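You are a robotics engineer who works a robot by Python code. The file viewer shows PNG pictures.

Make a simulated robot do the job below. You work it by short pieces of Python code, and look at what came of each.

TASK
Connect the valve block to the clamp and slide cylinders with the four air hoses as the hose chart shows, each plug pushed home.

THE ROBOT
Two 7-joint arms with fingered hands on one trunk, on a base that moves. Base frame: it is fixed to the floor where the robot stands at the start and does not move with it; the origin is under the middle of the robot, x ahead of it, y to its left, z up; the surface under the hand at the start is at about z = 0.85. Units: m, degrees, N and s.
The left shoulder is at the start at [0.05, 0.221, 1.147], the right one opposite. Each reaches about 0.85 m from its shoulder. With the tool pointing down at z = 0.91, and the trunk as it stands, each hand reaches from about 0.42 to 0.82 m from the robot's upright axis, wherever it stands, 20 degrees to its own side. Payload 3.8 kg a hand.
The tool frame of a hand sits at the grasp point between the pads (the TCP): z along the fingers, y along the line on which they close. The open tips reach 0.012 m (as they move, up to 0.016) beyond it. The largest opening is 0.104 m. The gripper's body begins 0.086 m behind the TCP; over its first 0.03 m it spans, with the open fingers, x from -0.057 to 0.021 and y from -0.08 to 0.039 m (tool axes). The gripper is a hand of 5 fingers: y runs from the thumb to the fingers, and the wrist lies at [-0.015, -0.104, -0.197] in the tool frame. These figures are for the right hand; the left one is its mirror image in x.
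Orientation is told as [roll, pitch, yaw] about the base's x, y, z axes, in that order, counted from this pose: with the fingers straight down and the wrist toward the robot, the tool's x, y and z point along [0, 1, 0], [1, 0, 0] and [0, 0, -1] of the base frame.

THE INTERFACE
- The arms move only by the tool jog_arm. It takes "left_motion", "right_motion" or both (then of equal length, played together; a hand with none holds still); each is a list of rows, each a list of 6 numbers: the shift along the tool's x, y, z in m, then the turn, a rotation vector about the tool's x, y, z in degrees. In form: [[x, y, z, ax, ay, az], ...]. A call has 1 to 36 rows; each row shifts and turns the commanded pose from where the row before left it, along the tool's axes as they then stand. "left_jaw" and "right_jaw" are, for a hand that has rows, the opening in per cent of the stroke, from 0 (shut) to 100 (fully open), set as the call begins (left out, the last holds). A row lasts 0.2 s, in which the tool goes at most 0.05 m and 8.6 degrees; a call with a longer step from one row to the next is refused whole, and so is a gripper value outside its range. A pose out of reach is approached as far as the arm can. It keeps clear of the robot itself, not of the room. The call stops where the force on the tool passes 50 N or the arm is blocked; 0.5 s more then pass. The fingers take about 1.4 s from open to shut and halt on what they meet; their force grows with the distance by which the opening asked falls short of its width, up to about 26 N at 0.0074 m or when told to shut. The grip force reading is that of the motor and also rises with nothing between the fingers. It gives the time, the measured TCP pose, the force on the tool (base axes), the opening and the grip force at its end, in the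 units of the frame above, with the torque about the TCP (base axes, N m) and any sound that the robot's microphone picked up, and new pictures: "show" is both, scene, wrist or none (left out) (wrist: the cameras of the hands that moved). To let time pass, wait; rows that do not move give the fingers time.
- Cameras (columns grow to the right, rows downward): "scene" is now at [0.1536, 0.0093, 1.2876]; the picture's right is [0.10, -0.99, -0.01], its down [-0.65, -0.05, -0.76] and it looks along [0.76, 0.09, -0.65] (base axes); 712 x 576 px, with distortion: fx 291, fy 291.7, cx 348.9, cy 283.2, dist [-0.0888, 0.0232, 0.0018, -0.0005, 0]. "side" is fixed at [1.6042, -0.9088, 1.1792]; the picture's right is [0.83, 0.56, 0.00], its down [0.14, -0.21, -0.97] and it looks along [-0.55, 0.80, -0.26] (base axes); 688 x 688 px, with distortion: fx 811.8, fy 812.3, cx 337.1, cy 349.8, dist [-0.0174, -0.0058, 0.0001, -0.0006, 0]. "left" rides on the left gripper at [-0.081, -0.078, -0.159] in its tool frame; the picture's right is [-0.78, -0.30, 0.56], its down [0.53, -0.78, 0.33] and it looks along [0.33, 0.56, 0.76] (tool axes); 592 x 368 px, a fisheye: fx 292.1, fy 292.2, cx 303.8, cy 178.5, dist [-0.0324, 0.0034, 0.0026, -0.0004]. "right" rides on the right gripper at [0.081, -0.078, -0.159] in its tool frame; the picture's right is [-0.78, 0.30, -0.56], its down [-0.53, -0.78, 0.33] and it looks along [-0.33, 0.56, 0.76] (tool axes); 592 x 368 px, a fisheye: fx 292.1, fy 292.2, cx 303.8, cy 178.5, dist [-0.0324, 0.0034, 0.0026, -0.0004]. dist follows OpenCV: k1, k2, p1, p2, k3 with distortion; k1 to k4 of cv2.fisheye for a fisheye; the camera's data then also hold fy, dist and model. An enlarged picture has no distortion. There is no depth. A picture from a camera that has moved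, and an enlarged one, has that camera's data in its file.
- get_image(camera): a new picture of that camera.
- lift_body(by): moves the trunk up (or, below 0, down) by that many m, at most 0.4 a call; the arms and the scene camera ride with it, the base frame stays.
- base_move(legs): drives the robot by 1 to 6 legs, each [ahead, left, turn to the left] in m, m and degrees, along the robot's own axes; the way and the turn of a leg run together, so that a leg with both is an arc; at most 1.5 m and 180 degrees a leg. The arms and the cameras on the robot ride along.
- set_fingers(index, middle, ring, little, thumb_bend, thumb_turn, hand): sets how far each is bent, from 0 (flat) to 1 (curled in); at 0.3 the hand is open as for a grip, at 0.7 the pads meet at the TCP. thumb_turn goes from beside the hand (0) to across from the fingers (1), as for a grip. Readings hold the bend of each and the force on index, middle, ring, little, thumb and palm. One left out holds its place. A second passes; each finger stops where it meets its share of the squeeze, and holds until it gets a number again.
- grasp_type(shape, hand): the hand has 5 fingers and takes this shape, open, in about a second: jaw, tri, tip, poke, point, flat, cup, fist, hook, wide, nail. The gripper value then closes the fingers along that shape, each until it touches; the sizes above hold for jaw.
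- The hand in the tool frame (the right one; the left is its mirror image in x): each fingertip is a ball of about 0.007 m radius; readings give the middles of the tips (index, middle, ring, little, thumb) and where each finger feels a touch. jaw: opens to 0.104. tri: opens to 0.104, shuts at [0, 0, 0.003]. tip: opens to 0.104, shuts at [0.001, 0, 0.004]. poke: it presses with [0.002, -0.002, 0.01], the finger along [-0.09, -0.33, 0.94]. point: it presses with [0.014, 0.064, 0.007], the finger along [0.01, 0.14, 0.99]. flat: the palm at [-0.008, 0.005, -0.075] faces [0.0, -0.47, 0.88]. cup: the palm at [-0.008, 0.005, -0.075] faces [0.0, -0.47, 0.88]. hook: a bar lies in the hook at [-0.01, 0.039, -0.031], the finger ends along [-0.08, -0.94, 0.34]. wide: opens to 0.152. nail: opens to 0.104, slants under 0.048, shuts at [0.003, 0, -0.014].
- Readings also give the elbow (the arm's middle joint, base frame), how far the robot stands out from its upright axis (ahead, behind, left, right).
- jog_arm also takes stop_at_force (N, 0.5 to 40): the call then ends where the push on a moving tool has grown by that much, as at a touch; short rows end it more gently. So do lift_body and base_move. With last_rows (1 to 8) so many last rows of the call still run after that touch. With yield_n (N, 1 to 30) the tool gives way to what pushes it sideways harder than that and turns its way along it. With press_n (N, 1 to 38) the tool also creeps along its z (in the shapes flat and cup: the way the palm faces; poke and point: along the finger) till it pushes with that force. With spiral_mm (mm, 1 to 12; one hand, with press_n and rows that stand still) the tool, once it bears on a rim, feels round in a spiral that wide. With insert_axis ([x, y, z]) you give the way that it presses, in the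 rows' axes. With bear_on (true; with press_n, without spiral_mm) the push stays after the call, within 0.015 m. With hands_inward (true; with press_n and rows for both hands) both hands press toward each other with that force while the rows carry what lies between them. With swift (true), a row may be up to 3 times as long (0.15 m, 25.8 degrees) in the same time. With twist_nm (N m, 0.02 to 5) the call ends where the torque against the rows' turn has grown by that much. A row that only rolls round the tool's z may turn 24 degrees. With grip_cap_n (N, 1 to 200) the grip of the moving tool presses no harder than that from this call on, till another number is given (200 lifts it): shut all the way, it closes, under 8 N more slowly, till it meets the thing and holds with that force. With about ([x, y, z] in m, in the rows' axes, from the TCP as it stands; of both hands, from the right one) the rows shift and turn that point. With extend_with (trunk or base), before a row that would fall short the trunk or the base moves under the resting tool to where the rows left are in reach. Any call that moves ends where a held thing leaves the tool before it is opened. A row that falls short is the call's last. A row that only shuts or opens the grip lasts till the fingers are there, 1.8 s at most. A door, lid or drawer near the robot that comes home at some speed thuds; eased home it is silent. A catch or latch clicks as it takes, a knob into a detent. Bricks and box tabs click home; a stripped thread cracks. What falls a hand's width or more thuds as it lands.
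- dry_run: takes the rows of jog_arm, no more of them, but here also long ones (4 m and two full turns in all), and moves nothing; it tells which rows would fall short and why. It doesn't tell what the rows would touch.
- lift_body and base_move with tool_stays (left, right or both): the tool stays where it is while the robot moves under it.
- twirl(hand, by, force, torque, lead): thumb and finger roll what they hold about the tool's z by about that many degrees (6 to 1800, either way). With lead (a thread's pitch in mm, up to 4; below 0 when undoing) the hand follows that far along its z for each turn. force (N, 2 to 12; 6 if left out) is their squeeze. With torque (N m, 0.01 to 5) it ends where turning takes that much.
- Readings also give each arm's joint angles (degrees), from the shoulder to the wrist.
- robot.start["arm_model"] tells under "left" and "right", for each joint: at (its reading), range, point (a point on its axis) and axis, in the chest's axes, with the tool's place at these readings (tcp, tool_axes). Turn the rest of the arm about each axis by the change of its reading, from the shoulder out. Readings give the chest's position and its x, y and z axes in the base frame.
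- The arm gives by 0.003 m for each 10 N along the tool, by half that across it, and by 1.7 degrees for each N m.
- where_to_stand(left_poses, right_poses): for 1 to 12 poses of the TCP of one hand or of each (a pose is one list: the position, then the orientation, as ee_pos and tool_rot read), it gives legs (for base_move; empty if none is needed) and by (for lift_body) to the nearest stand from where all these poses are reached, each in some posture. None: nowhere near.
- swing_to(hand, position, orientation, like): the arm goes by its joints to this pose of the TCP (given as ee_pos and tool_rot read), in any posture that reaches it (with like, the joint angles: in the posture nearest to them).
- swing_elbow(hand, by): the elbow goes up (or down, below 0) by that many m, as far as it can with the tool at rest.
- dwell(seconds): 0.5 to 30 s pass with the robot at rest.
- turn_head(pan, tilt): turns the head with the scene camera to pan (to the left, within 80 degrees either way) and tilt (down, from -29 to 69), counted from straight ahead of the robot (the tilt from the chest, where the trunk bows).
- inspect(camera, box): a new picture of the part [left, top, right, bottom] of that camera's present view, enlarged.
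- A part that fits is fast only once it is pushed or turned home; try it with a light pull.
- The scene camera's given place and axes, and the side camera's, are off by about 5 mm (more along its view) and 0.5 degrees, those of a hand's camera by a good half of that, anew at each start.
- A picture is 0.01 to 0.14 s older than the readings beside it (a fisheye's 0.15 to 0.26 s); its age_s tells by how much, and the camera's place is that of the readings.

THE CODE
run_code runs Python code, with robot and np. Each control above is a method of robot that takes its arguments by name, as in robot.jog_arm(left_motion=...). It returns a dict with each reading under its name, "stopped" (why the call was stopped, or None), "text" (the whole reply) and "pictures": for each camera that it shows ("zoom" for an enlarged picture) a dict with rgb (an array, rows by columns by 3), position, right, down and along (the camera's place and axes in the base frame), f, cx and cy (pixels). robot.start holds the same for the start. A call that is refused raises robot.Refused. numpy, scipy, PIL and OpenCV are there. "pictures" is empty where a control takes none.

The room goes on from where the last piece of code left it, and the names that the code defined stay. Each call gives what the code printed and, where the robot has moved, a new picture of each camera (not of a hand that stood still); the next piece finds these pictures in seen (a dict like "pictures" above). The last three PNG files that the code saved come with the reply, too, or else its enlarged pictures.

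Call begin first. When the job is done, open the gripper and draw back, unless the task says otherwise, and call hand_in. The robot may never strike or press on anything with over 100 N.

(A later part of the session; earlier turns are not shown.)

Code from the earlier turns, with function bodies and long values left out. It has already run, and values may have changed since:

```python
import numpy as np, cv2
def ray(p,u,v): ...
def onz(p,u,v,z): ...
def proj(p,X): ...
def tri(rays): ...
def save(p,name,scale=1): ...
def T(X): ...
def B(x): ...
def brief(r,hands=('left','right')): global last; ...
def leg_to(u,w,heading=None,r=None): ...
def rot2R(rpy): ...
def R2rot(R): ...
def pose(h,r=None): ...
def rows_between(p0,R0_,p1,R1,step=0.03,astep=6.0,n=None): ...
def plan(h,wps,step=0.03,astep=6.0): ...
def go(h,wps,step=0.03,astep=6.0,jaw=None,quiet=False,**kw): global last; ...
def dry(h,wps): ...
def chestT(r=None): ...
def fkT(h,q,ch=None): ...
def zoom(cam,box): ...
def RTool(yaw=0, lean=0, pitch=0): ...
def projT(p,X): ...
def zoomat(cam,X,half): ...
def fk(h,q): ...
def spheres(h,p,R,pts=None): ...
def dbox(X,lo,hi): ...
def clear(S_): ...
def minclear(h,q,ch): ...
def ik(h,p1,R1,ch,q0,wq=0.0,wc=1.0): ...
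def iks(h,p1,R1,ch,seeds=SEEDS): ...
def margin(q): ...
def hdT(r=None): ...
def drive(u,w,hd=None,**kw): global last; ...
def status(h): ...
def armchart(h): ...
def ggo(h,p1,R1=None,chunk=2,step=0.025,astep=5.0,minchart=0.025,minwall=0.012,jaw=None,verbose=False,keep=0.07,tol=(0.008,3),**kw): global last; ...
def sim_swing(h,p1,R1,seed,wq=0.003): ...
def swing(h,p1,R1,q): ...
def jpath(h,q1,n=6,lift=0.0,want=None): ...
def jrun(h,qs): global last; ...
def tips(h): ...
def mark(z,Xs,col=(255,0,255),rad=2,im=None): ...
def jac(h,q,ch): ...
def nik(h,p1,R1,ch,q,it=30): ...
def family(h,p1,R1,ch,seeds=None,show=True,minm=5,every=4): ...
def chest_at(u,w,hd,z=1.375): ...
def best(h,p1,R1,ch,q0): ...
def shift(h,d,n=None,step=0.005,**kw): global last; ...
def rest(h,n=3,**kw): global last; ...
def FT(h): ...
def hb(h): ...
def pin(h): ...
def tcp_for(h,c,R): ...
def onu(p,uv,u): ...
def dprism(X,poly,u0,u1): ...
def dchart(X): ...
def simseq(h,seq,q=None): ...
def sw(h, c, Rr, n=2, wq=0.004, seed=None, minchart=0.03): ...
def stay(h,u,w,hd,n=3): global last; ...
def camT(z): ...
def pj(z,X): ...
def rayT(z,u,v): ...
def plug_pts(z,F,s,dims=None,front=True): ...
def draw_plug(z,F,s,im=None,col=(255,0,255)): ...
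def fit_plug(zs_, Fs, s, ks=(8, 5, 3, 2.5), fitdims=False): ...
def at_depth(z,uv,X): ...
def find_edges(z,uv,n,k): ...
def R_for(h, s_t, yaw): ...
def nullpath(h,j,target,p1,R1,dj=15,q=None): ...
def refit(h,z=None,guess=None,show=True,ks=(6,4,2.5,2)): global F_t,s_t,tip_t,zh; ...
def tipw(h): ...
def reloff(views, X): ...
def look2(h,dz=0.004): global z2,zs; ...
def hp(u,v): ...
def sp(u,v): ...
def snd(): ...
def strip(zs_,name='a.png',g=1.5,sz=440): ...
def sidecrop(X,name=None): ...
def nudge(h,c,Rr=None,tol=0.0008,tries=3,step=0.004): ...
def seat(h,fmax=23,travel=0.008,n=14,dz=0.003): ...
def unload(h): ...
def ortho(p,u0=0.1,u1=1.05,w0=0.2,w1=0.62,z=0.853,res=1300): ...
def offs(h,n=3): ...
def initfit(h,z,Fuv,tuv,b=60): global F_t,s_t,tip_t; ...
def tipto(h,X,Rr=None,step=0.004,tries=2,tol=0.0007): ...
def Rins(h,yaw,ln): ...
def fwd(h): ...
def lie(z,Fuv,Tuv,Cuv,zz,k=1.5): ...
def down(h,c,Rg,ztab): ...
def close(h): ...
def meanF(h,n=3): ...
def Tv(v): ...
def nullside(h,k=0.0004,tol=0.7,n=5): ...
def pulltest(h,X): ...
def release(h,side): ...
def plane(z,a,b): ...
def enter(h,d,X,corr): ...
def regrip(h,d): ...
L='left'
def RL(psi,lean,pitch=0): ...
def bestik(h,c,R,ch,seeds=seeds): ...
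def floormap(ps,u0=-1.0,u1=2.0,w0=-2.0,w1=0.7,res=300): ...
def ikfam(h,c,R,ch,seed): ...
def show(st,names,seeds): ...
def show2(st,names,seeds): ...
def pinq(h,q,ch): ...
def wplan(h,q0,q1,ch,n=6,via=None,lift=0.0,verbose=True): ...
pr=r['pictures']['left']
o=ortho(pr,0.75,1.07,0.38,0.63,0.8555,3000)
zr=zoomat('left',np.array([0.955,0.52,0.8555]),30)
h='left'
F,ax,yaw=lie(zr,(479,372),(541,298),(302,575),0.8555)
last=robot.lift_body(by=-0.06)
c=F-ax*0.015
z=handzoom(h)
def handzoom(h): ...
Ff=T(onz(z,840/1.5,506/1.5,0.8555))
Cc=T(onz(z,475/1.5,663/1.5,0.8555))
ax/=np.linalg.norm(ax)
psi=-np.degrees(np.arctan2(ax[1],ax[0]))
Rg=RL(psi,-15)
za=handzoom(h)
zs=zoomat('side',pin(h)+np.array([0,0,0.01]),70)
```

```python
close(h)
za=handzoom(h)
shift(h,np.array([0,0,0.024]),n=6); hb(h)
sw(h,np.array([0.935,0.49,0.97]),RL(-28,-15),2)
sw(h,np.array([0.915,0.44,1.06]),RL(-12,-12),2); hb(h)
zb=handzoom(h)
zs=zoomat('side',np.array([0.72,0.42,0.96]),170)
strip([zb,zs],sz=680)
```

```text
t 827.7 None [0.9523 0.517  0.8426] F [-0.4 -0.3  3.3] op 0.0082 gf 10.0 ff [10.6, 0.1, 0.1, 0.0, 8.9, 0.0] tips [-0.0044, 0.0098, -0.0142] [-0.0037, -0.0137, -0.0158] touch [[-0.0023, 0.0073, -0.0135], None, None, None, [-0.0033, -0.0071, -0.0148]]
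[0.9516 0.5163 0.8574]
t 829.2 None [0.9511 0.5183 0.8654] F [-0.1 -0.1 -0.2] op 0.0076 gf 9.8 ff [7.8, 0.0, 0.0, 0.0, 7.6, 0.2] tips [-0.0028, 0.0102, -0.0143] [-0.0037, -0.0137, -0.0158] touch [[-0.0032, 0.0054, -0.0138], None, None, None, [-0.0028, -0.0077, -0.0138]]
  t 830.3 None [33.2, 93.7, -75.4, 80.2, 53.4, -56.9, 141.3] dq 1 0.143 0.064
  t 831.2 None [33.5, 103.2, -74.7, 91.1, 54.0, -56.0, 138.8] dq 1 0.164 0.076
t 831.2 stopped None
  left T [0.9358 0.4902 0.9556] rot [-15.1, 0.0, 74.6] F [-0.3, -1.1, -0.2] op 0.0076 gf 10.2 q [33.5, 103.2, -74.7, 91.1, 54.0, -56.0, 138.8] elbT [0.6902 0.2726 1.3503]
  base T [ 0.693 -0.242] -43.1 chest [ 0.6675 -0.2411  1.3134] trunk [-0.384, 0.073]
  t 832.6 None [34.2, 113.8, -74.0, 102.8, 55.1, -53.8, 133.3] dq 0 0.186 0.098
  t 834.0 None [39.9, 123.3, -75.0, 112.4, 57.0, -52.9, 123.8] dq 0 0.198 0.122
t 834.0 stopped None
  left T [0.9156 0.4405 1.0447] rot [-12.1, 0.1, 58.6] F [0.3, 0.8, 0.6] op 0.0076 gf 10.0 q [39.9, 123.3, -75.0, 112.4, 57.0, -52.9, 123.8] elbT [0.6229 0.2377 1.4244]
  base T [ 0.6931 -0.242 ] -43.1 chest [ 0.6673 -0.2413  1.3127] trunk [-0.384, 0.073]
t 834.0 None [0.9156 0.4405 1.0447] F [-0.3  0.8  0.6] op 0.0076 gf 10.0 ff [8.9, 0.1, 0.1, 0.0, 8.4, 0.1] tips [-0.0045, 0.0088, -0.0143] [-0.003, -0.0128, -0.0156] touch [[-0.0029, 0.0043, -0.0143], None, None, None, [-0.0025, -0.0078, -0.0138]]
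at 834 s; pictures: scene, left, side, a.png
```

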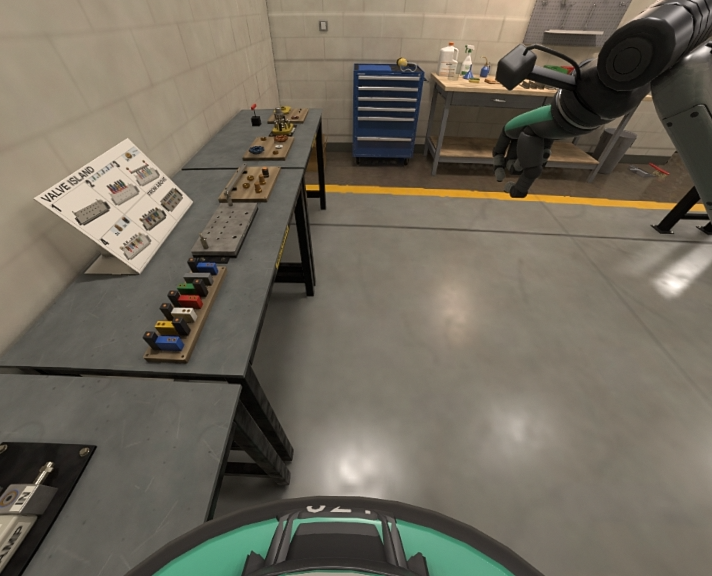

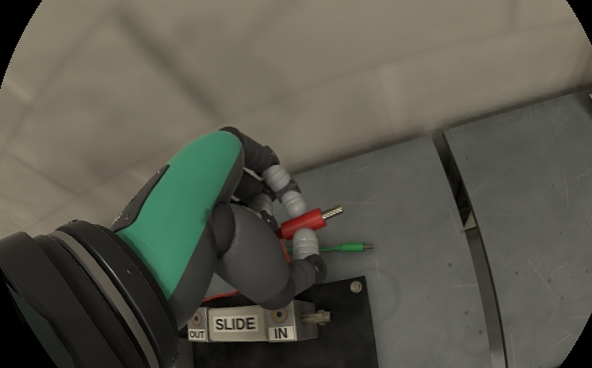

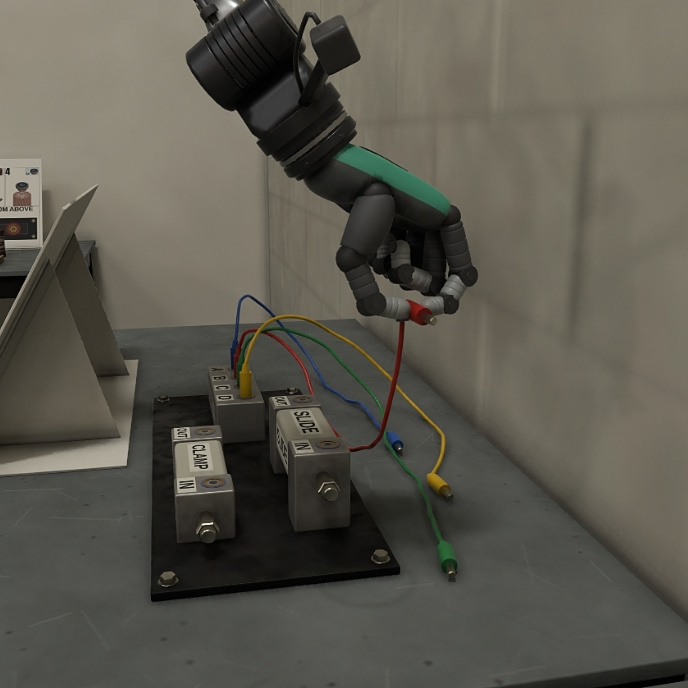

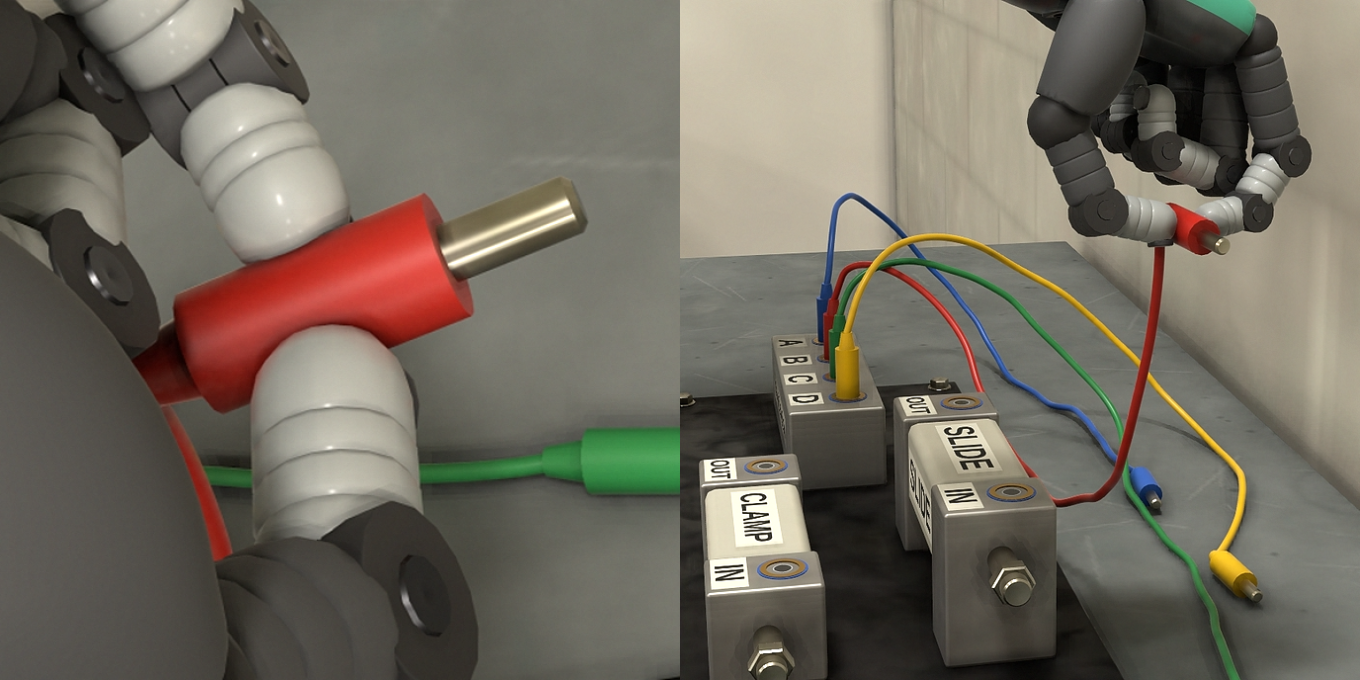

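```python
last=robot.lift_body(by=0.06); hb(h)
q=np.array(last['left_joint angles']); ch=chestT()
seq=[((0.935,0.41,1.18),RL(-5,-10)),((0.935,0.32,1.17),RL(0,-10))]
for c,R in seq:
    res=ik(h,tcp_for(h,np.array(c),R),R,ch,q,0.004); q=res[0]
    print(c,np.round(q),np.round(res[1:],4),minclear(h,q,ch))
sw(h,np.array(seq[0][0]),seq[0][1],2); hb(h)
zs=zoomat('side',np.array([0.72,0.42,1.0]),190)
strip([zs],sz=800)
```

```text
t 835.4 None [0.9144 0.4389 1.104 ] F [-0.2 -1.   0.4] op 0.0076 gf 9.5 ff [8.7, 0.0, 0.1, 0.1, 8.3, 0.0] tips [-0.0045, 0.0088, -0.0143] [-0.003, -0.0128, -0.0156] touch [[-0.0038, 0.0045, -0.014], None, None, None, [-0.0026, -0.0085, -0.0143]]
(0.935, 0.41, 1.18) [ 55. 125. -73. 117.  61. -66. 108.] [0.0007 0.0096] {'chart': 0.246, 'wall': 0.153, 'table': 0.338, 'valve': 0.388, 'slide': 0.265, 'clamp': 0.3, 'card': 0.265}
(0.935, 0.32, 1.17) [ 67. 126. -80. 134.  54. -75. 113.] [0.005  0.1138] {'chart': 0.235, 'wall': 0.242, 'table': 0.328, 'valve': 0.377, 'slide': 0.256, 'clamp': 0.282, 'card': 0.26}
  t 836.4 None [46.8, 124.1, -74.3, 115.3, 58.4, -59.1, 116.5] dq 2 0.254 0.139
  t 837.4 None [57.7, 124.3, -73.9, 117.5, 60.6, -67.2, 106.9] dq 2 0.244 0.153
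t 837.4 stopped None
  left T [0.9348 0.4096 1.1699] rot [-10.1, 0.3, 51.8] F [-0.4, -0.1, 0.0] op 0.0075 gf 10.2 q [57.7, 124.3, -73.9, 117.5, 60.6, -67.2, 106.9] elbT [0.5847 0.2369 1.4589]
  base T [ 0.6931 -0.242 ] -43.1 chest [ 0.6642 -0.2401  1.373 ] trunk [-0.444, 0.013]
t 837.4 None [0.9348 0.4096 1.1699] F [-0.2 -0.3  0. ] op 0.0075 gf 10.2 ff [8.7, 0.0, 0.0, 0.0, 8.3, 0.0] tips [-0.0045, 0.0088, -0.0143] [-0.003, -0.0128, -0.0156] touch [[-0.0029, 0.0043, -0.0146], None, None, None, [-0.0028, -0.008, -0.0136]]
at 837 s; pictures: scene, right, left, side, a.png
```

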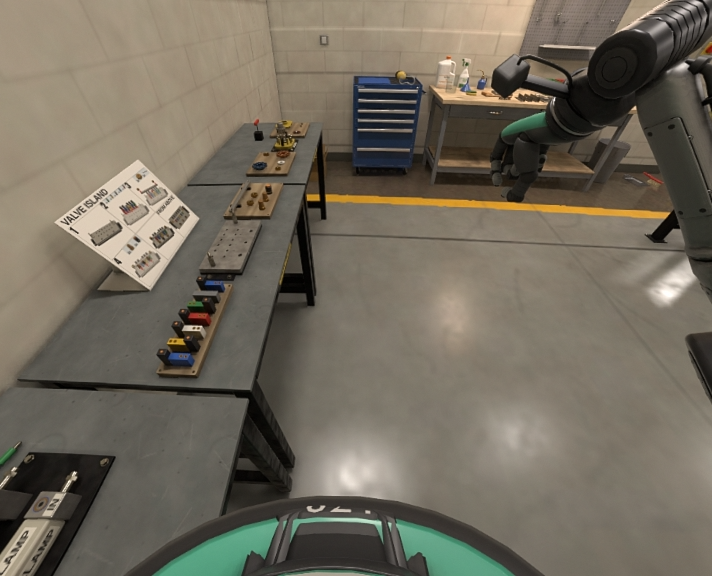

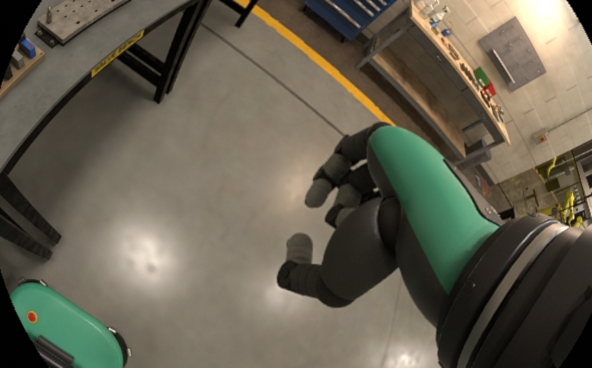

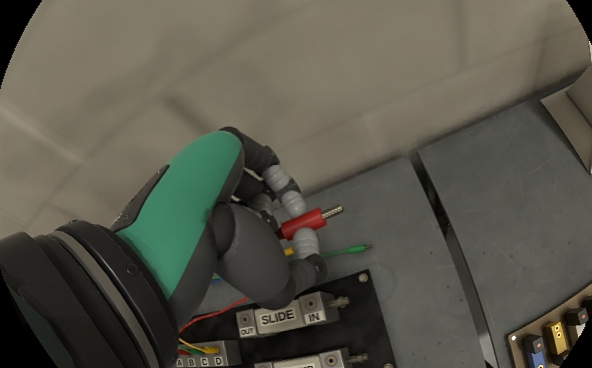

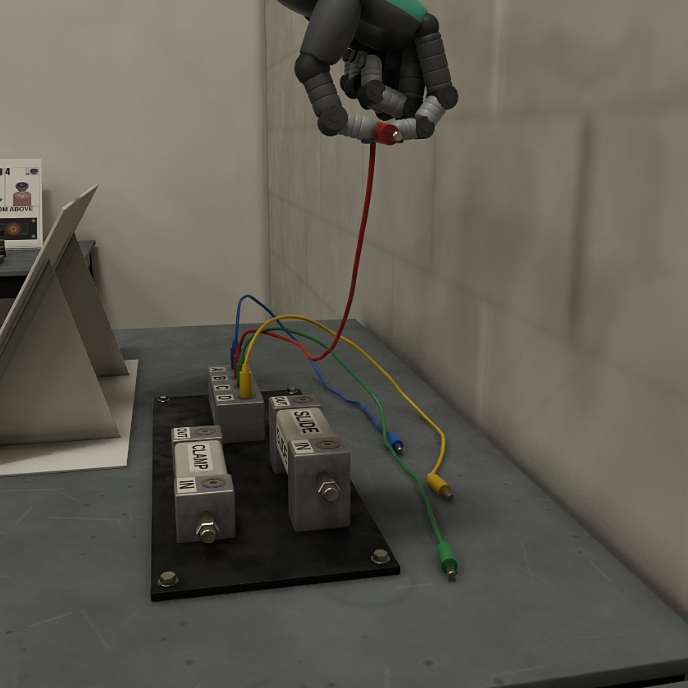

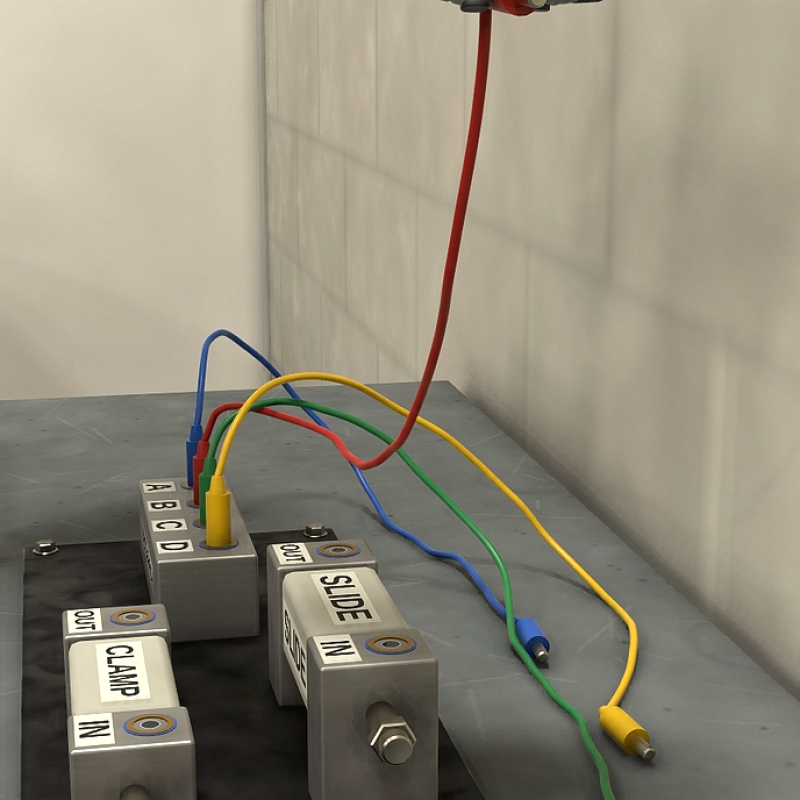

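```python
q=np.array(last['left_joint angles']); ch=chestT()
seq=[((0.95,0.33,1.13),RL(3,-10)),((0.96,0.25,1.04),RL(12,-8)),((0.95,0.20,0.95),RL(20,-8)),((0.935,0.18,0.88),RL(25,-10)),((0.935,0.18,0.858),RL(25,-15))]
for c,R in seq:
    res=ik(h,tcp_for(h,np.array(c),R),R,ch,q,0.004); q=res[0]
    print(c,np.round(q),np.round(res[1:],4),minclear(h,q,ch))
```

```text
(0.95, 0.33, 1.13) [ 56. 121. -80. 129.  49. -66. 118.] [0.003  0.0522] {'chart': 0.24, 'wall': 0.232, 'table': 0.288, 'valve': 0.359, 'slide': 0.217, 'clamp': 0.246, 'card': 0.235}
(0.96, 0.25, 1.04) [ 50. 108. -89. 133.  31. -68. 132.] [0.0034 0.0944] {'chart': 0.191, 'wall': 0.262, 'table': 0.198, 'valve': 0.32, 'slide': 0.158, 'clamp': 0.159, 'card': 0.218}
(0.95, 0.2, 0.95) [ 43.  94. -98. 128.  12. -67. 144.] [0.0018 0.041 ] {'chart': 0.143, 'wall': 0.255, 'table': 0.108, 'valve': 0.288, 'slide': 0.13, 'clamp': 0.078, 'card': 0.234}
(0.935, 0.18, 0.88) [ 21.  84. -87. 119.  -2. -64. 152.] [0.0028 0.0206] {'chart': 0.106, 'wall': 0.262, 'table': 0.038, 'valve': 0.266, 'slide': 0.132, 'clamp': 0.039, 'card': 0.254}
(0.935, 0.18, 0.858) [-21.  77. -45. 114. -11. -59. 153.] [0.0078 0.0443] {'chart': 0.074, 'wall': 0.268, 'table': 0.013, 'valve': 0.257, 'slide': 0.128, 'clamp': 0.034, 'card': 0.255}
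at 837 s; pictures: none, as the robot has not moved
```

```python
for c,R in seq[:2]: sw(h,np.array(c),R,2)
hb(h)
z1=zoomat('side',np.array([0.72,0.33,0.97]),190)
sw(h,np.array(seq[2][0]),seq[2][1],2); hb(h)
z2_=zoomat('side',np.array([0.72,0.33,0.97]),190)
strip([z1,z2_],sz=680)
```

```text
t 838.6 None [58.3, 123.5, -77.7, 123.8, 55.2, -66.4, 111.8] dq 3 0.242 0.192
  t 839.4 None [59.1, 121.3, -81.9, 129.3, 48.8, -66.8, 116.7] dq 1 0.24 0.232
t 839.4 stopped None
  left T [0.949  0.3296 1.1153] rot [-9.8, 0.1, 43.8] F [0.2, 0.2, -0.1] op 0.0075 gf 9.7 q [59.1, 121.3, -81.9, 129.3, 48.8, -66.8, 116.7] elbT [0.5962 0.2442 1.4414]
  base T [ 0.6931 -0.242 ] -43.1 chest [ 0.6651 -0.2408  1.3756] trunk [-0.444, 0.013]
  t 840.8 None [55.9, 115.3, -86.7, 132.0, 39.5, -67.1, 124.2] dq 1 0.215 0.272
  t 841.7 None [52.6, 107.6, -91.0, 132.7, 30.5, -68.2, 131.0] dq 1 0.192 0.262
t 841.7 stopped None
  left T [0.9585 0.2521 1.0251] rot [-7.8, -0.1, 34.8] F [-0.6, 0.5, 0.0] op 0.0075 gf 9.5 q [52.6, 107.6, -91.0, 132.7, 30.5, -68.2, 131.0] elbT [0.6529 0.271  1.4123]
  base T [ 0.6931 -0.242 ] -43.1 chest [ 0.6648 -0.2405  1.3757] trunk [-0.444, 0.013]
t 841.7 None [0.9585 0.2521 1.0251] F [-0.8 -0.   0. ] op 0.0075 gf 9.5 ff [8.6, 0.0, 0.1, 0.0, 8.1, 0.0] tips [-0.0045, 0.0088, -0.0143] [-0.003, -0.0128, -0.0156] touch [[-0.0029, 0.005, -0.013], None, None, None, [-0.0035, -0.0068, -0.0145]]
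  t 842.6 None [48.7, 101.3, -95.7, 130.8, 21.1, -66.9, 137.5] dq 1 0.167 0.257
  t 843.4 None [44.8, 93.7, -99.5, 127.6, 12.5, -67.1, 143.4] dq 1 0.145 0.256
t 843.4 stopped None
  left T [0.9487 0.2004 0.9358] rot [-7.7, 0.1, 26.8] F [-0.8, 0.8, -0.1] op 0.0075 gf 9.5 q [44.8, 93.7, -99.5, 127.6, 12.5, -67.1, 143.4] elbT [0.7049 0.2731 1.3649]
  base T [ 0.6931 -0.242 ] -43.1 chest [ 0.6652 -0.2403  1.3757] trunk [-0.444, 0.013]
t 843.4 None [0.9487 0.2004 0.9358] F [-1.1  0.  -0.1] op 0.0075 gf 9.5 ff [8.5, 0.1, 0.1, 0.1, 8.0, 0.1] tips [-0.0045, 0.0088, -0.0143] [-0.003, -0.0128, -0.0156] touch [[-0.0031, 0.005, -0.0146], None, None, None, [-0.0026, -0.0077, -0.0138]]
at 843 s; pictures: scene, left, side, a.png
```

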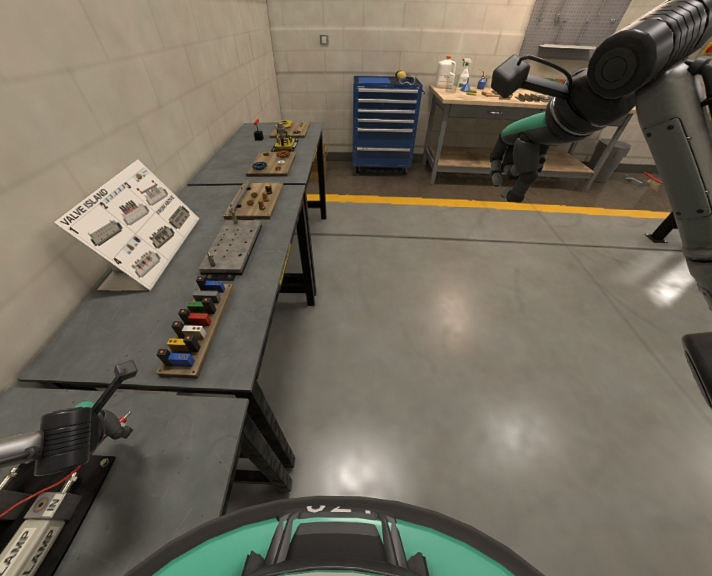

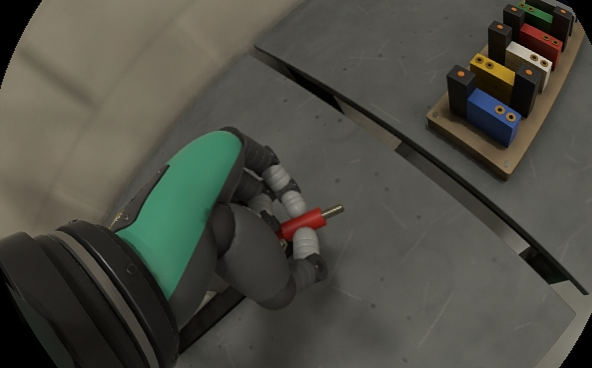

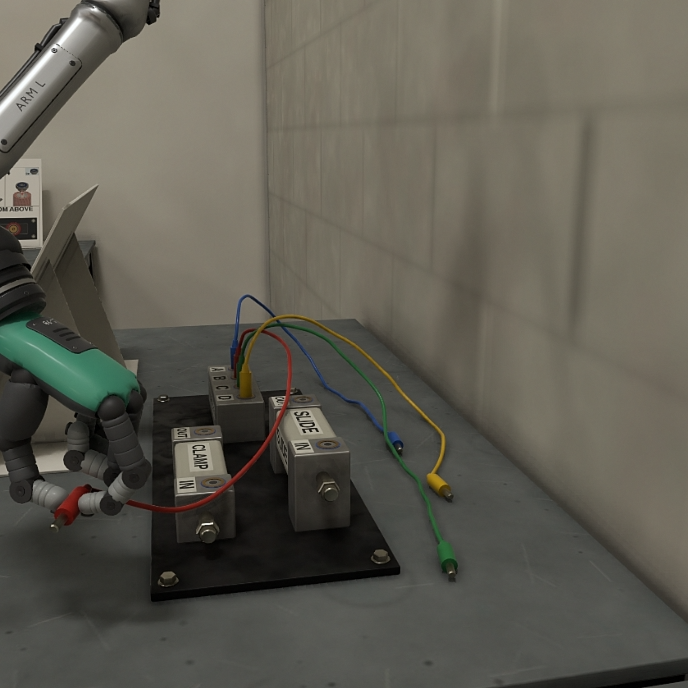

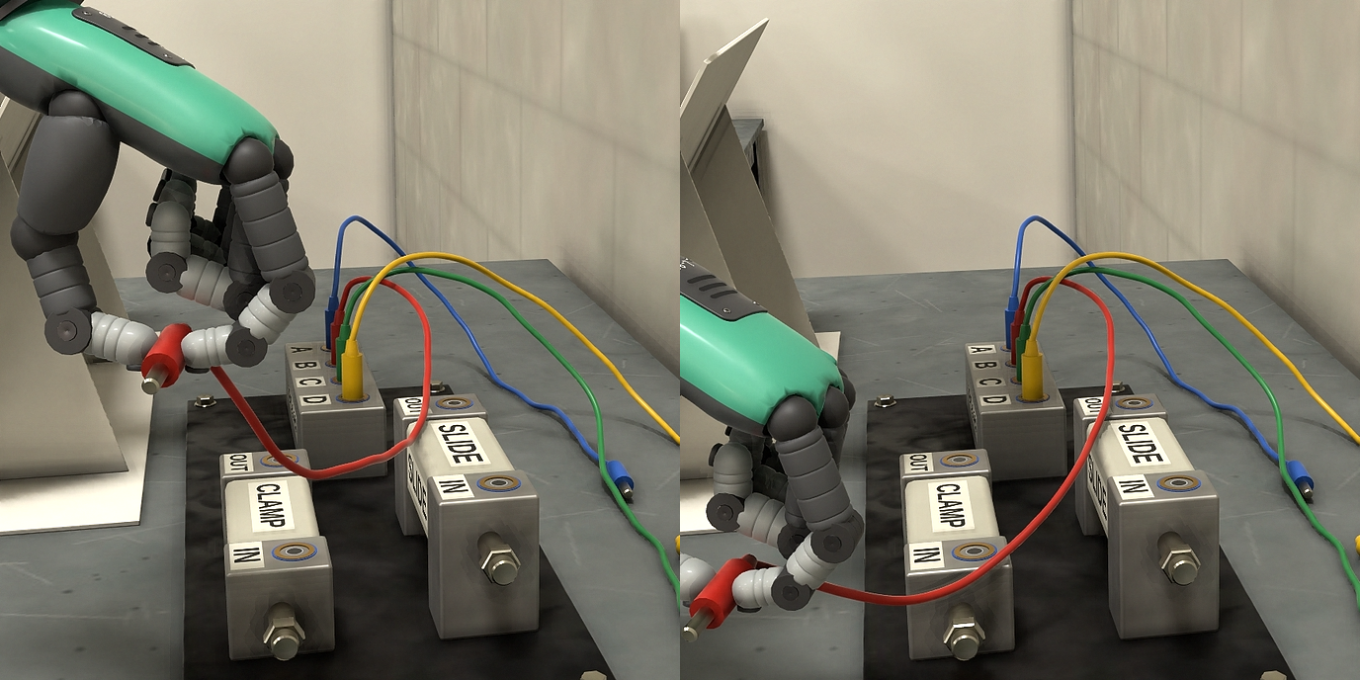

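```python
q=np.array(last['left_joint angles']); ch=chestT()
seq=[((0.935,0.15,0.93),RL(30,-8)),((0.925,0.145,0.875),RL(32,-13))]
for c,R in seq:
    res=ik(h,tcp_for(h,np.array(c),R),R,ch,q,0.004); q=res[0]
    print(c,np.round(q),np.round(res[1:],4),minclear(h,q,ch))
for c,R in seq: sw(h,np.array(c),R,2)
hb(h)
z1=zoomat('side',np.array([0.72,0.30,0.93]),190)
r=robot.turn_head(pan=65,tilt=55); ps=r['pictures']['scene']; last=r
strip([z1],sz=680)
```

```text
(0.935, 0.15, 0.93) [  41.   89. -103.  130.    1.  -68.  145.] [0.0021 0.0531] {'chart': 0.124, 'wall': 0.258, 'table': 0.088, 'valve': 0.291, 'slide': 0.165, 'clamp': 0.086, 'card': 0.264}
(0.925, 0.145, 0.875) [  9.  82. -79. 120. -12. -63. 154.] [0.0036 0.0381] {'chart': 0.087, 'wall': 0.264, 'table': 0.031, 'valve': 0.268, 'slide': 0.159, 'clamp': 0.067, 'card': 0.276}
  t 844.2 None [42.7, 91.6, -100.9, 129.0, 6.9, -67.7, 144.1] dq 1 0.135 0.257
  t 845.0 None [40.5, 89.1, -102.4, 130.0, 1.0, -68.7, 145.1] dq 1 0.124 0.258
t 845.0 stopped None
  left T [0.9331 0.1502 0.9162] rot [-8.2, -0.3, 16.7] F [-0.2, -0.4, 0.1] op 0.0075 gf 9.9 q [40.5, 89.1, -102.4, 130.0, 1.0, -68.7, 145.1] elbT [0.7172 0.2711 1.3464]
  base T [ 0.6931 -0.242 ] -43.1 chest [ 0.6646 -0.2407  1.3757] trunk [-0.444, 0.013]
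  t 846.0 None [33.4, 86.2, -99.9, 125.9, -5.6, -66.0, 150.8] dq 3 0.106 0.261
  t 847.5 None [2.1, 81.5, -71.4, 120.1, -12.3, -63.2, 152.6] dq 1 0.083 0.265
t 847.5 stopped None
  left T [0.9252 0.1448 0.8566] rot [-12.8, -0.3, 14.5] F [-0.1, 0.6, 0.1] op 0.0075 gf 9.8 q [2.1, 81.5, -71.4, 120.1, -12.3, -63.2, 152.6] elbT [0.7119 0.2645 1.3025]
  base T [ 0.6931 -0.242 ] -43.1 chest [ 0.664  -0.2415  1.3733] trunk [-0.444, 0.013]
t 847.5 None [0.9252 0.1448 0.8566] F [-0.5  0.4  0.1] op 0.0075 gf 9.8 ff [8.6, 0.1, 0.0, 0.1, 8.1, 0.1] tips [-0.0045, 0.0088, -0.0143] [-0.003, -0.0128, -0.0156] touch [[-0.0023, 0.0046, -0.0135], None, None, None, [-0.0025, -0.007, -0.0144]]
at 849 s; pictures: scene, left, side, a.png
```

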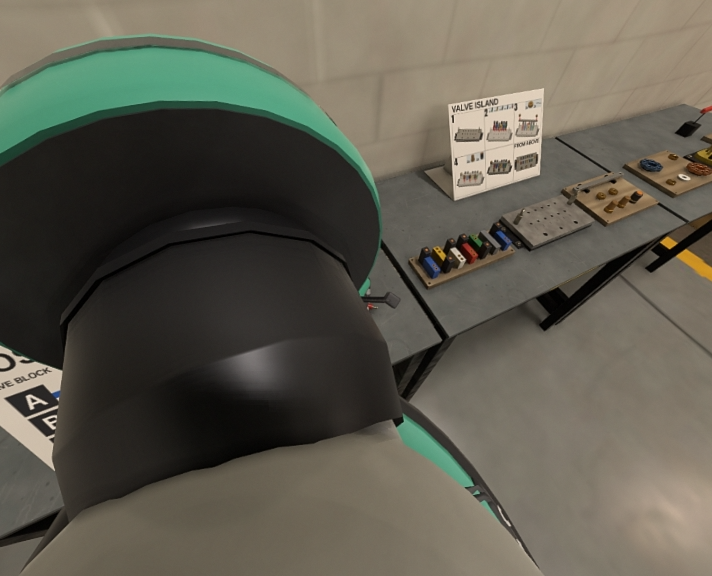

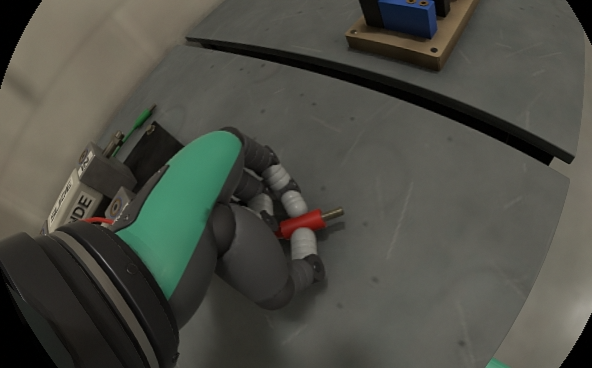

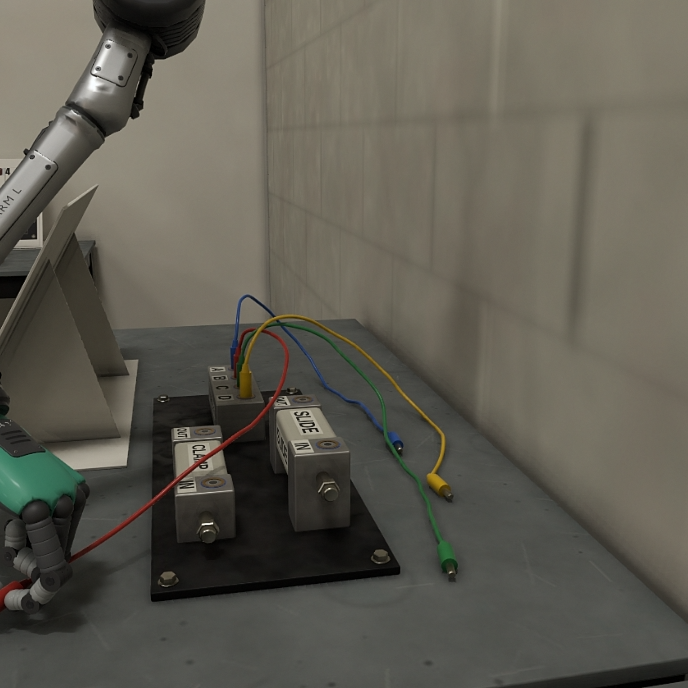

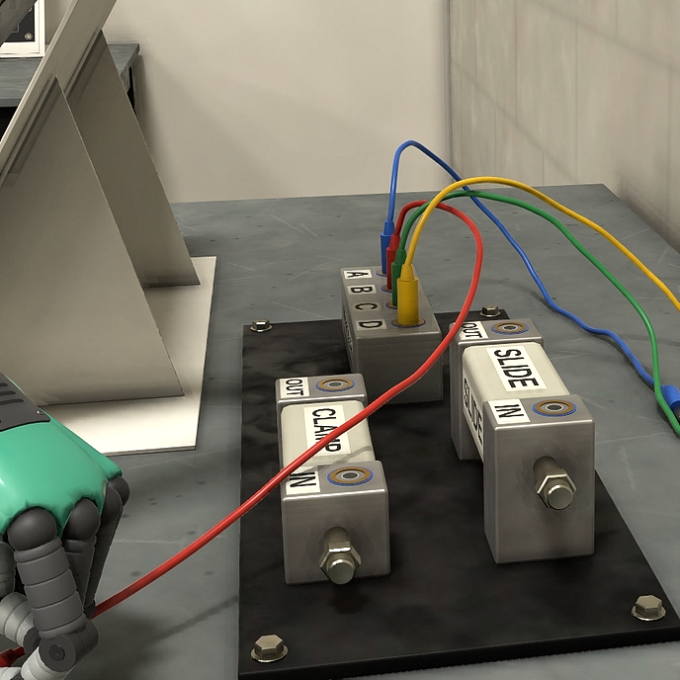

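```python
robot.turn_head(pan=10,tilt=55)
def laydown(h):
    shift(h,np.array([0,0,-0.018]),n=8,stop_at_force=2); hb(h); print(pin(h))
    rest(h,5,**{h+'_jaw':21})
    shift(h,np.array([0,0,0.03]),n=4); hb(h)
laydown(h)
za=handzoom(h)
sw(h,np.array([0.94,0.17,0.96]),RL(25,-8),2)
sw(h,np.array([0.95,0.30,1.02]),RL(12,-10),2)
sw(h,np.array([0.925,0.44,0.98]),RL(8,-12),2); hb(h); print(status(h))
zr=zoomat('left',np.array([0.908,0.475,0.8555]),40); save(zr['rgb'],'zh.png',1.5)
strip([za])
```

```text
t 853.1 stopped in row 8 (left hand): the force on the tool changed by as much as was asked; the commanded pose now lies on the row's line, as far along as the tool got [0.924  0.1443 0.8437] F [-0.3  0.1  1.3] op 0.0077 gf 9.8 ff [8.3, 0.0, 0.0, 0.0, 8.6, 0.1] tips [-0.0037, 0.0102, -0.0139] [-0.0027, -0.0122, -0.0154] touch [[-0.0032, 0.0047, -0.0141], None, None, None, [-0.0021, -0.0074, -0.0141]]
[0.9237 0.1446 0.8585]
t 856.2 None [0.9232 0.1441 0.872 ] F [-0.4 -0.1 -0.7] op 0.0224 gf 0.0 ff [0.0, 0.1, 0.0, 0.0, 0.0, 0.0] tips [-0.0029, 0.0182, -0.0142] [-0.0029, -0.0184, -0.0153] touch None
  t 857.2 None [4.1, 90.2, -67.9, 129.0, -1.8, -65.9, 149.7] dq 0 0.115 0.258
  t 858.9 None [7.2, 95.1, -64.4, 133.3, 9.1, -68.8, 145.2] dq 0 0.144 0.257
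t 858.9 stopped None
  left T [0.9393 0.1694 0.9455] rot [-7.8, -0.1, 21.8] F [-0.2, -0.3, 0.1] op 0.0224 gf 0.1 q [7.2, 95.1, -64.4, 133.3, 9.1, -68.8, 145.2] elbT [0.7123 0.273  1.3737]
  base T [ 0.6931 -0.242 ] -43.1 chest [ 0.6641 -0.2415  1.3732] trunk [-0.443, 0.014]
  t 859.9 None [12.3, 105.4, -66.3, 131.0, 17.3, -59.6, 147.0] dq 1 0.165 0.262
  t 860.7 None [14.5, 112.9, -65.8, 125.6, 26.6, -50.6, 145.2] dq 1 0.192 0.26
t 860.7 stopped None
  left T [0.9487 0.3007 1.0045] rot [-10.0, 0.1, 34.4] F [0.6, 0.5, 0.3] op 0.0224 gf 0.0 q [14.5, 112.9, -65.8, 125.6, 26.6, -50.6, 145.2] elbT [0.6899 0.2595 1.4616]
  base T [ 0.6931 -0.242 ] -43.1 chest [ 0.6639 -0.2413  1.3729] trunk [-0.443, 0.014]
  t 861.7 None [13.9, 111.6, -70.6, 113.2, 24.8, -39.0, 145.8] dq 0 0.188 0.189
  t 862.8 None [13.2, 107.3, -73.6, 98.3, 25.4, -28.3, 145.0] dq 1 0.198 0.121
t 862.8 stopped None
  left T [0.926  0.4397 0.9634] rot [-11.9, 0.3, 38.5] F [0.3, 0.8, 0.1] op 0.0224 gf 0.1 q [13.2, 107.3, -73.6, 98.3, 25.4, -28.3, 145.0] elbT [0.6964 0.2664 1.4324]
  base T [ 0.6931 -0.242 ] -43.1 chest [ 0.6641 -0.2414  1.3729] trunk [-0.443, 0.014]
t 862.8 None [0.926  0.4397 0.9634] F [-0.3  0.8  0.1] op 0.0224 gf 0.1 ff [0.1, 0.0, 0.1, 0.1, 0.0, 0.0] tips [-0.0029, 0.0182, -0.0142] [-0.0038, -0.0193, -0.0166] touch None
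{'chart': 0.198, 'wall': 0.121, 'table': 0.135, 'valve': 0.272, 'slide': 0.069, 'clamp': 0.128, 'card': 0.217}
at 863 s; pictures: scene, left, side, zh.png, a.png
```

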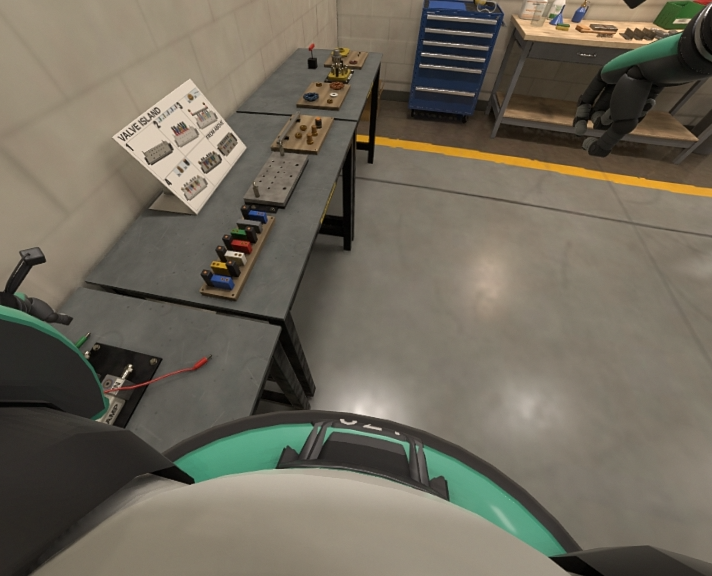

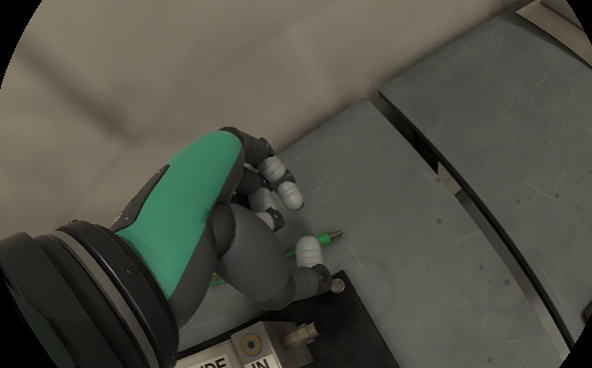

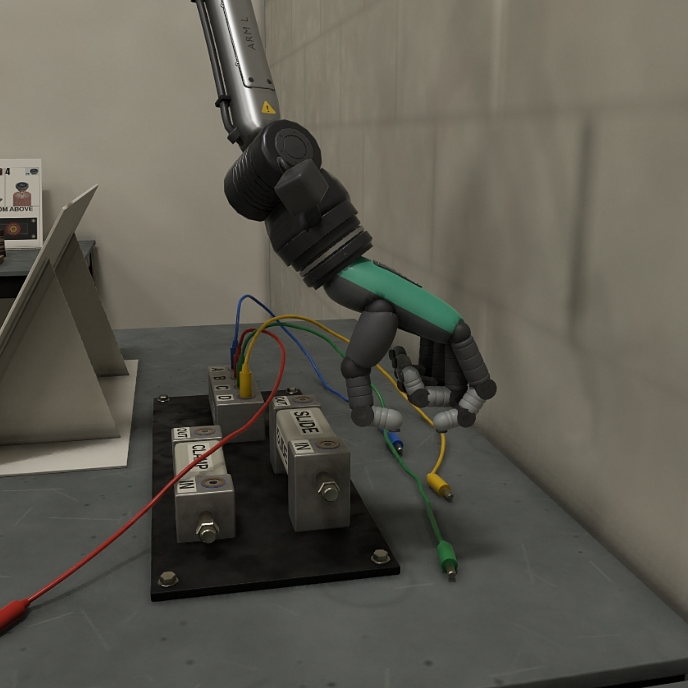

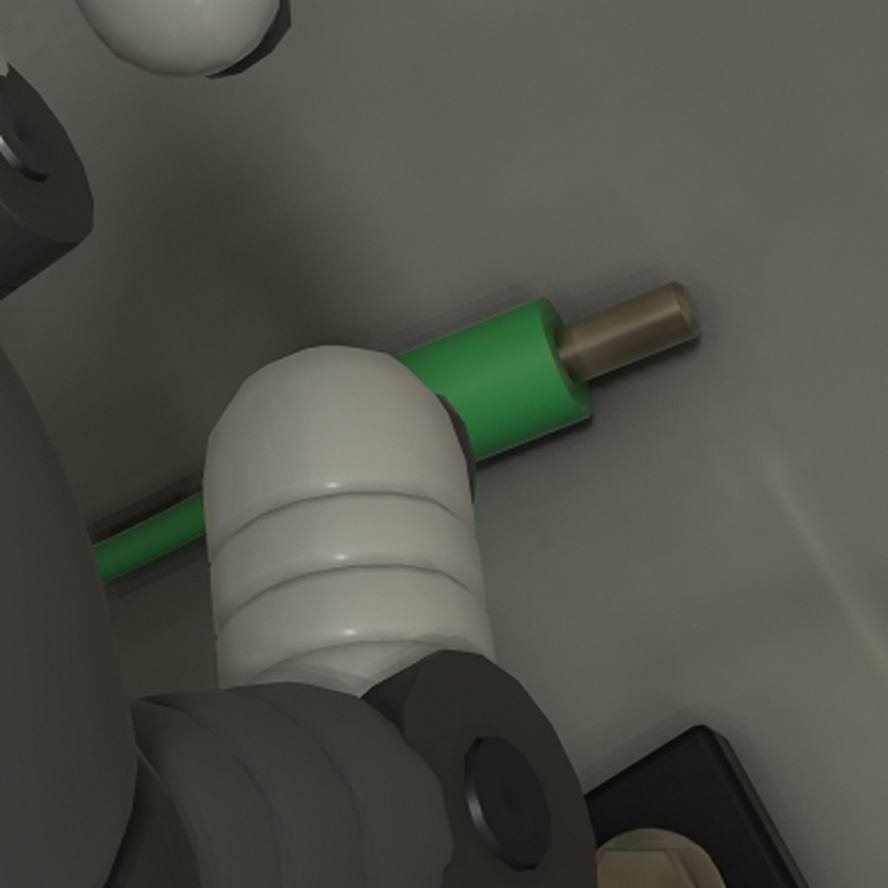

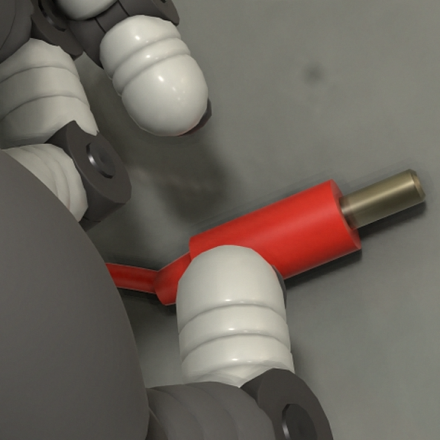

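```python
Ff=T(onz(zr,567/1.5,357/1.5,0.8555)); tp=T(onz(zr,688/1.5,308/1.5,0.8555)); ax=tp-Ff; print(np.linalg.norm(ax)); ax/=np.linalg.norm(ax)
psi=-np.degrees(np.arctan2(ax[1],ax[0])); print(Ff,psi)
for pt in (12,-12): print(pt,RL(0,-8,pt)[:,1])
pt=12 if RL(0,-8,12)[2,1]<0 else -12
Rg=RL(0,-6,pt)
c=Ff-ax*0.012
q=np.array(last['left_joint angles']); ch=chestT()
for cc,R in [(c+np.array([0,0,0.04]),Rg),(c+np.array([0,0,0.005]),Rg),(c+np.array([0,0.035,0.003]),RL(5,-10))]:
    res=ik(h,tcp_for(h,np.array(cc),R),R,ch,q,0.004,0.0); q=res[0]
    print(cc,np.round(q),np.round(res[1:],4),minclear(h,q,ch))
```

```text
0.013121839972200223
[0.9228 0.4728 0.8555] 11.491747646937396
12 [0.     0.9781 0.2079]
-12 [ 0.      0.9781 -0.2079]
[0.911  0.4752 0.8955] [ 14.  90. -72.  70.  72. -25.  98.] [0.0023 0.044 ] {'chart': 0.183, 'wall': 0.074, 'table': 0.052, 'valve': 0.249, 'slide': 0.03, 'clamp': 0.124, 'card': 0.201}
[0.911  0.4752 0.8605] [ 14.  83. -73.  63.  72. -24.  97.] [0.0001 0.0008] {'chart': 0.153, 'wall': 0.074, 'table': 0.017, 'valve': 0.238, 'slide': 0.024, 'clamp': 0.116, 'card': 0.201}
[0.911  0.5102 0.8585] [  5.  80. -65.  60.  32. -19. 131.] [0.0021 0.0239] {'chart': 0.136, 'wall': 0.051, 'table': 0.016, 'valve': 0.218, 'slide': 0.025, 'clamp': 0.118, 'card': 0.221}
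at 863 s; pictures: none, as the robot has not moved
```

```python
shift(h,np.array([0,0.02,0.03]),n=3)
last=robot.lift_body(by=-0.045); hb(h)
Rg=RL(4,-6,-12)
sw(h,c+np.array([0,0.003,0.04]),Rg,3); hb(h)
nudge(h,c+np.array([0,0.002,0.022]),Rg); print(pin(h))
shift(h,np.array([0,0,-0.02]),n=9,stop_at_force=2.5); hb(h); print(pin(h),FT(h))
za=handzoom(h); zs=zoomat('side',pin(h)+np.array([0,-0.015,0.015]),90)
strip([za,zs],sz=600)
```

```text
t 865.2 None [0.9248 0.459  0.9504] F [1.2 0.7 0.8] op 0.0224 gf 0.0 ff [0.0, 0.0, 0.0, 0.0, 0.1, 0.1] tips [-0.0029, 0.0182, -0.0142] [-0.0031, -0.0186, -0.0147] touch None
  t 866.1 None [21.3, 106.9, -77.8, 91.9, 47.0, -24.5, 121.5] dq 1 0.19 0.091
  t 867.1 None [17.5, 102.9, -75.3, 85.1, 61.0, -22.5, 108.6] dq 3 0.181 0.081
  t 868.1 None [16.2, 98.1, -73.7, 77.5, 77.0, -23.6, 92.3] dq 4 0.168 0.07
t 868.1 stopped None
  left T [0.9086 0.4763 0.881 ] rot [-6.1, 12.0, 42.6] F [0.1, -0.3, -0.5] op 0.0224 gf 0.2 q [16.2, 98.1, -73.7, 77.5, 77.0, -23.6, 92.3] elbT [0.7084 0.2754 1.3446]
  base T [ 0.6931 -0.242 ] -43.1 chest [ 0.6665 -0.2414  1.3287] trunk [-0.398, 0.059]
t 868.1 None [0.9086 0.4763 0.881 ] F [ 0.3 -0.1 -0.5] op 0.0224 gf 0.2 ff [0.0, 0.0, 0.0, 0.0, 0.1, 0.0] tips [-0.0029, 0.0182, -0.0142] [-0.0028, -0.0187, -0.0147] touch None
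[0.9112 0.4797 0.8775]
t 874.3 stopped in row 9 (left hand): the force on the tool changed by as much as was asked; the commanded pose now lies on the row's line, as far along as the tool got [0.9088 0.4757 0.8471] F [-0.3  0.1 -0.2] op 0.0224 gf 0.0 ff [0.9, 0.1, 0.0, 0.0, 0.0, 0.1] tips [-0.0029, 0.0182, -0.0142] [-0.0028, -0.0187, -0.0147] touch [[0.0015, 0.035, -0.0147], None, None, None, None]
[0.9104 0.4786 0.8615] [-0.2788  0.1493 -0.2   ]
at 874 s; pictures: scene, right, left, side, a.png
```

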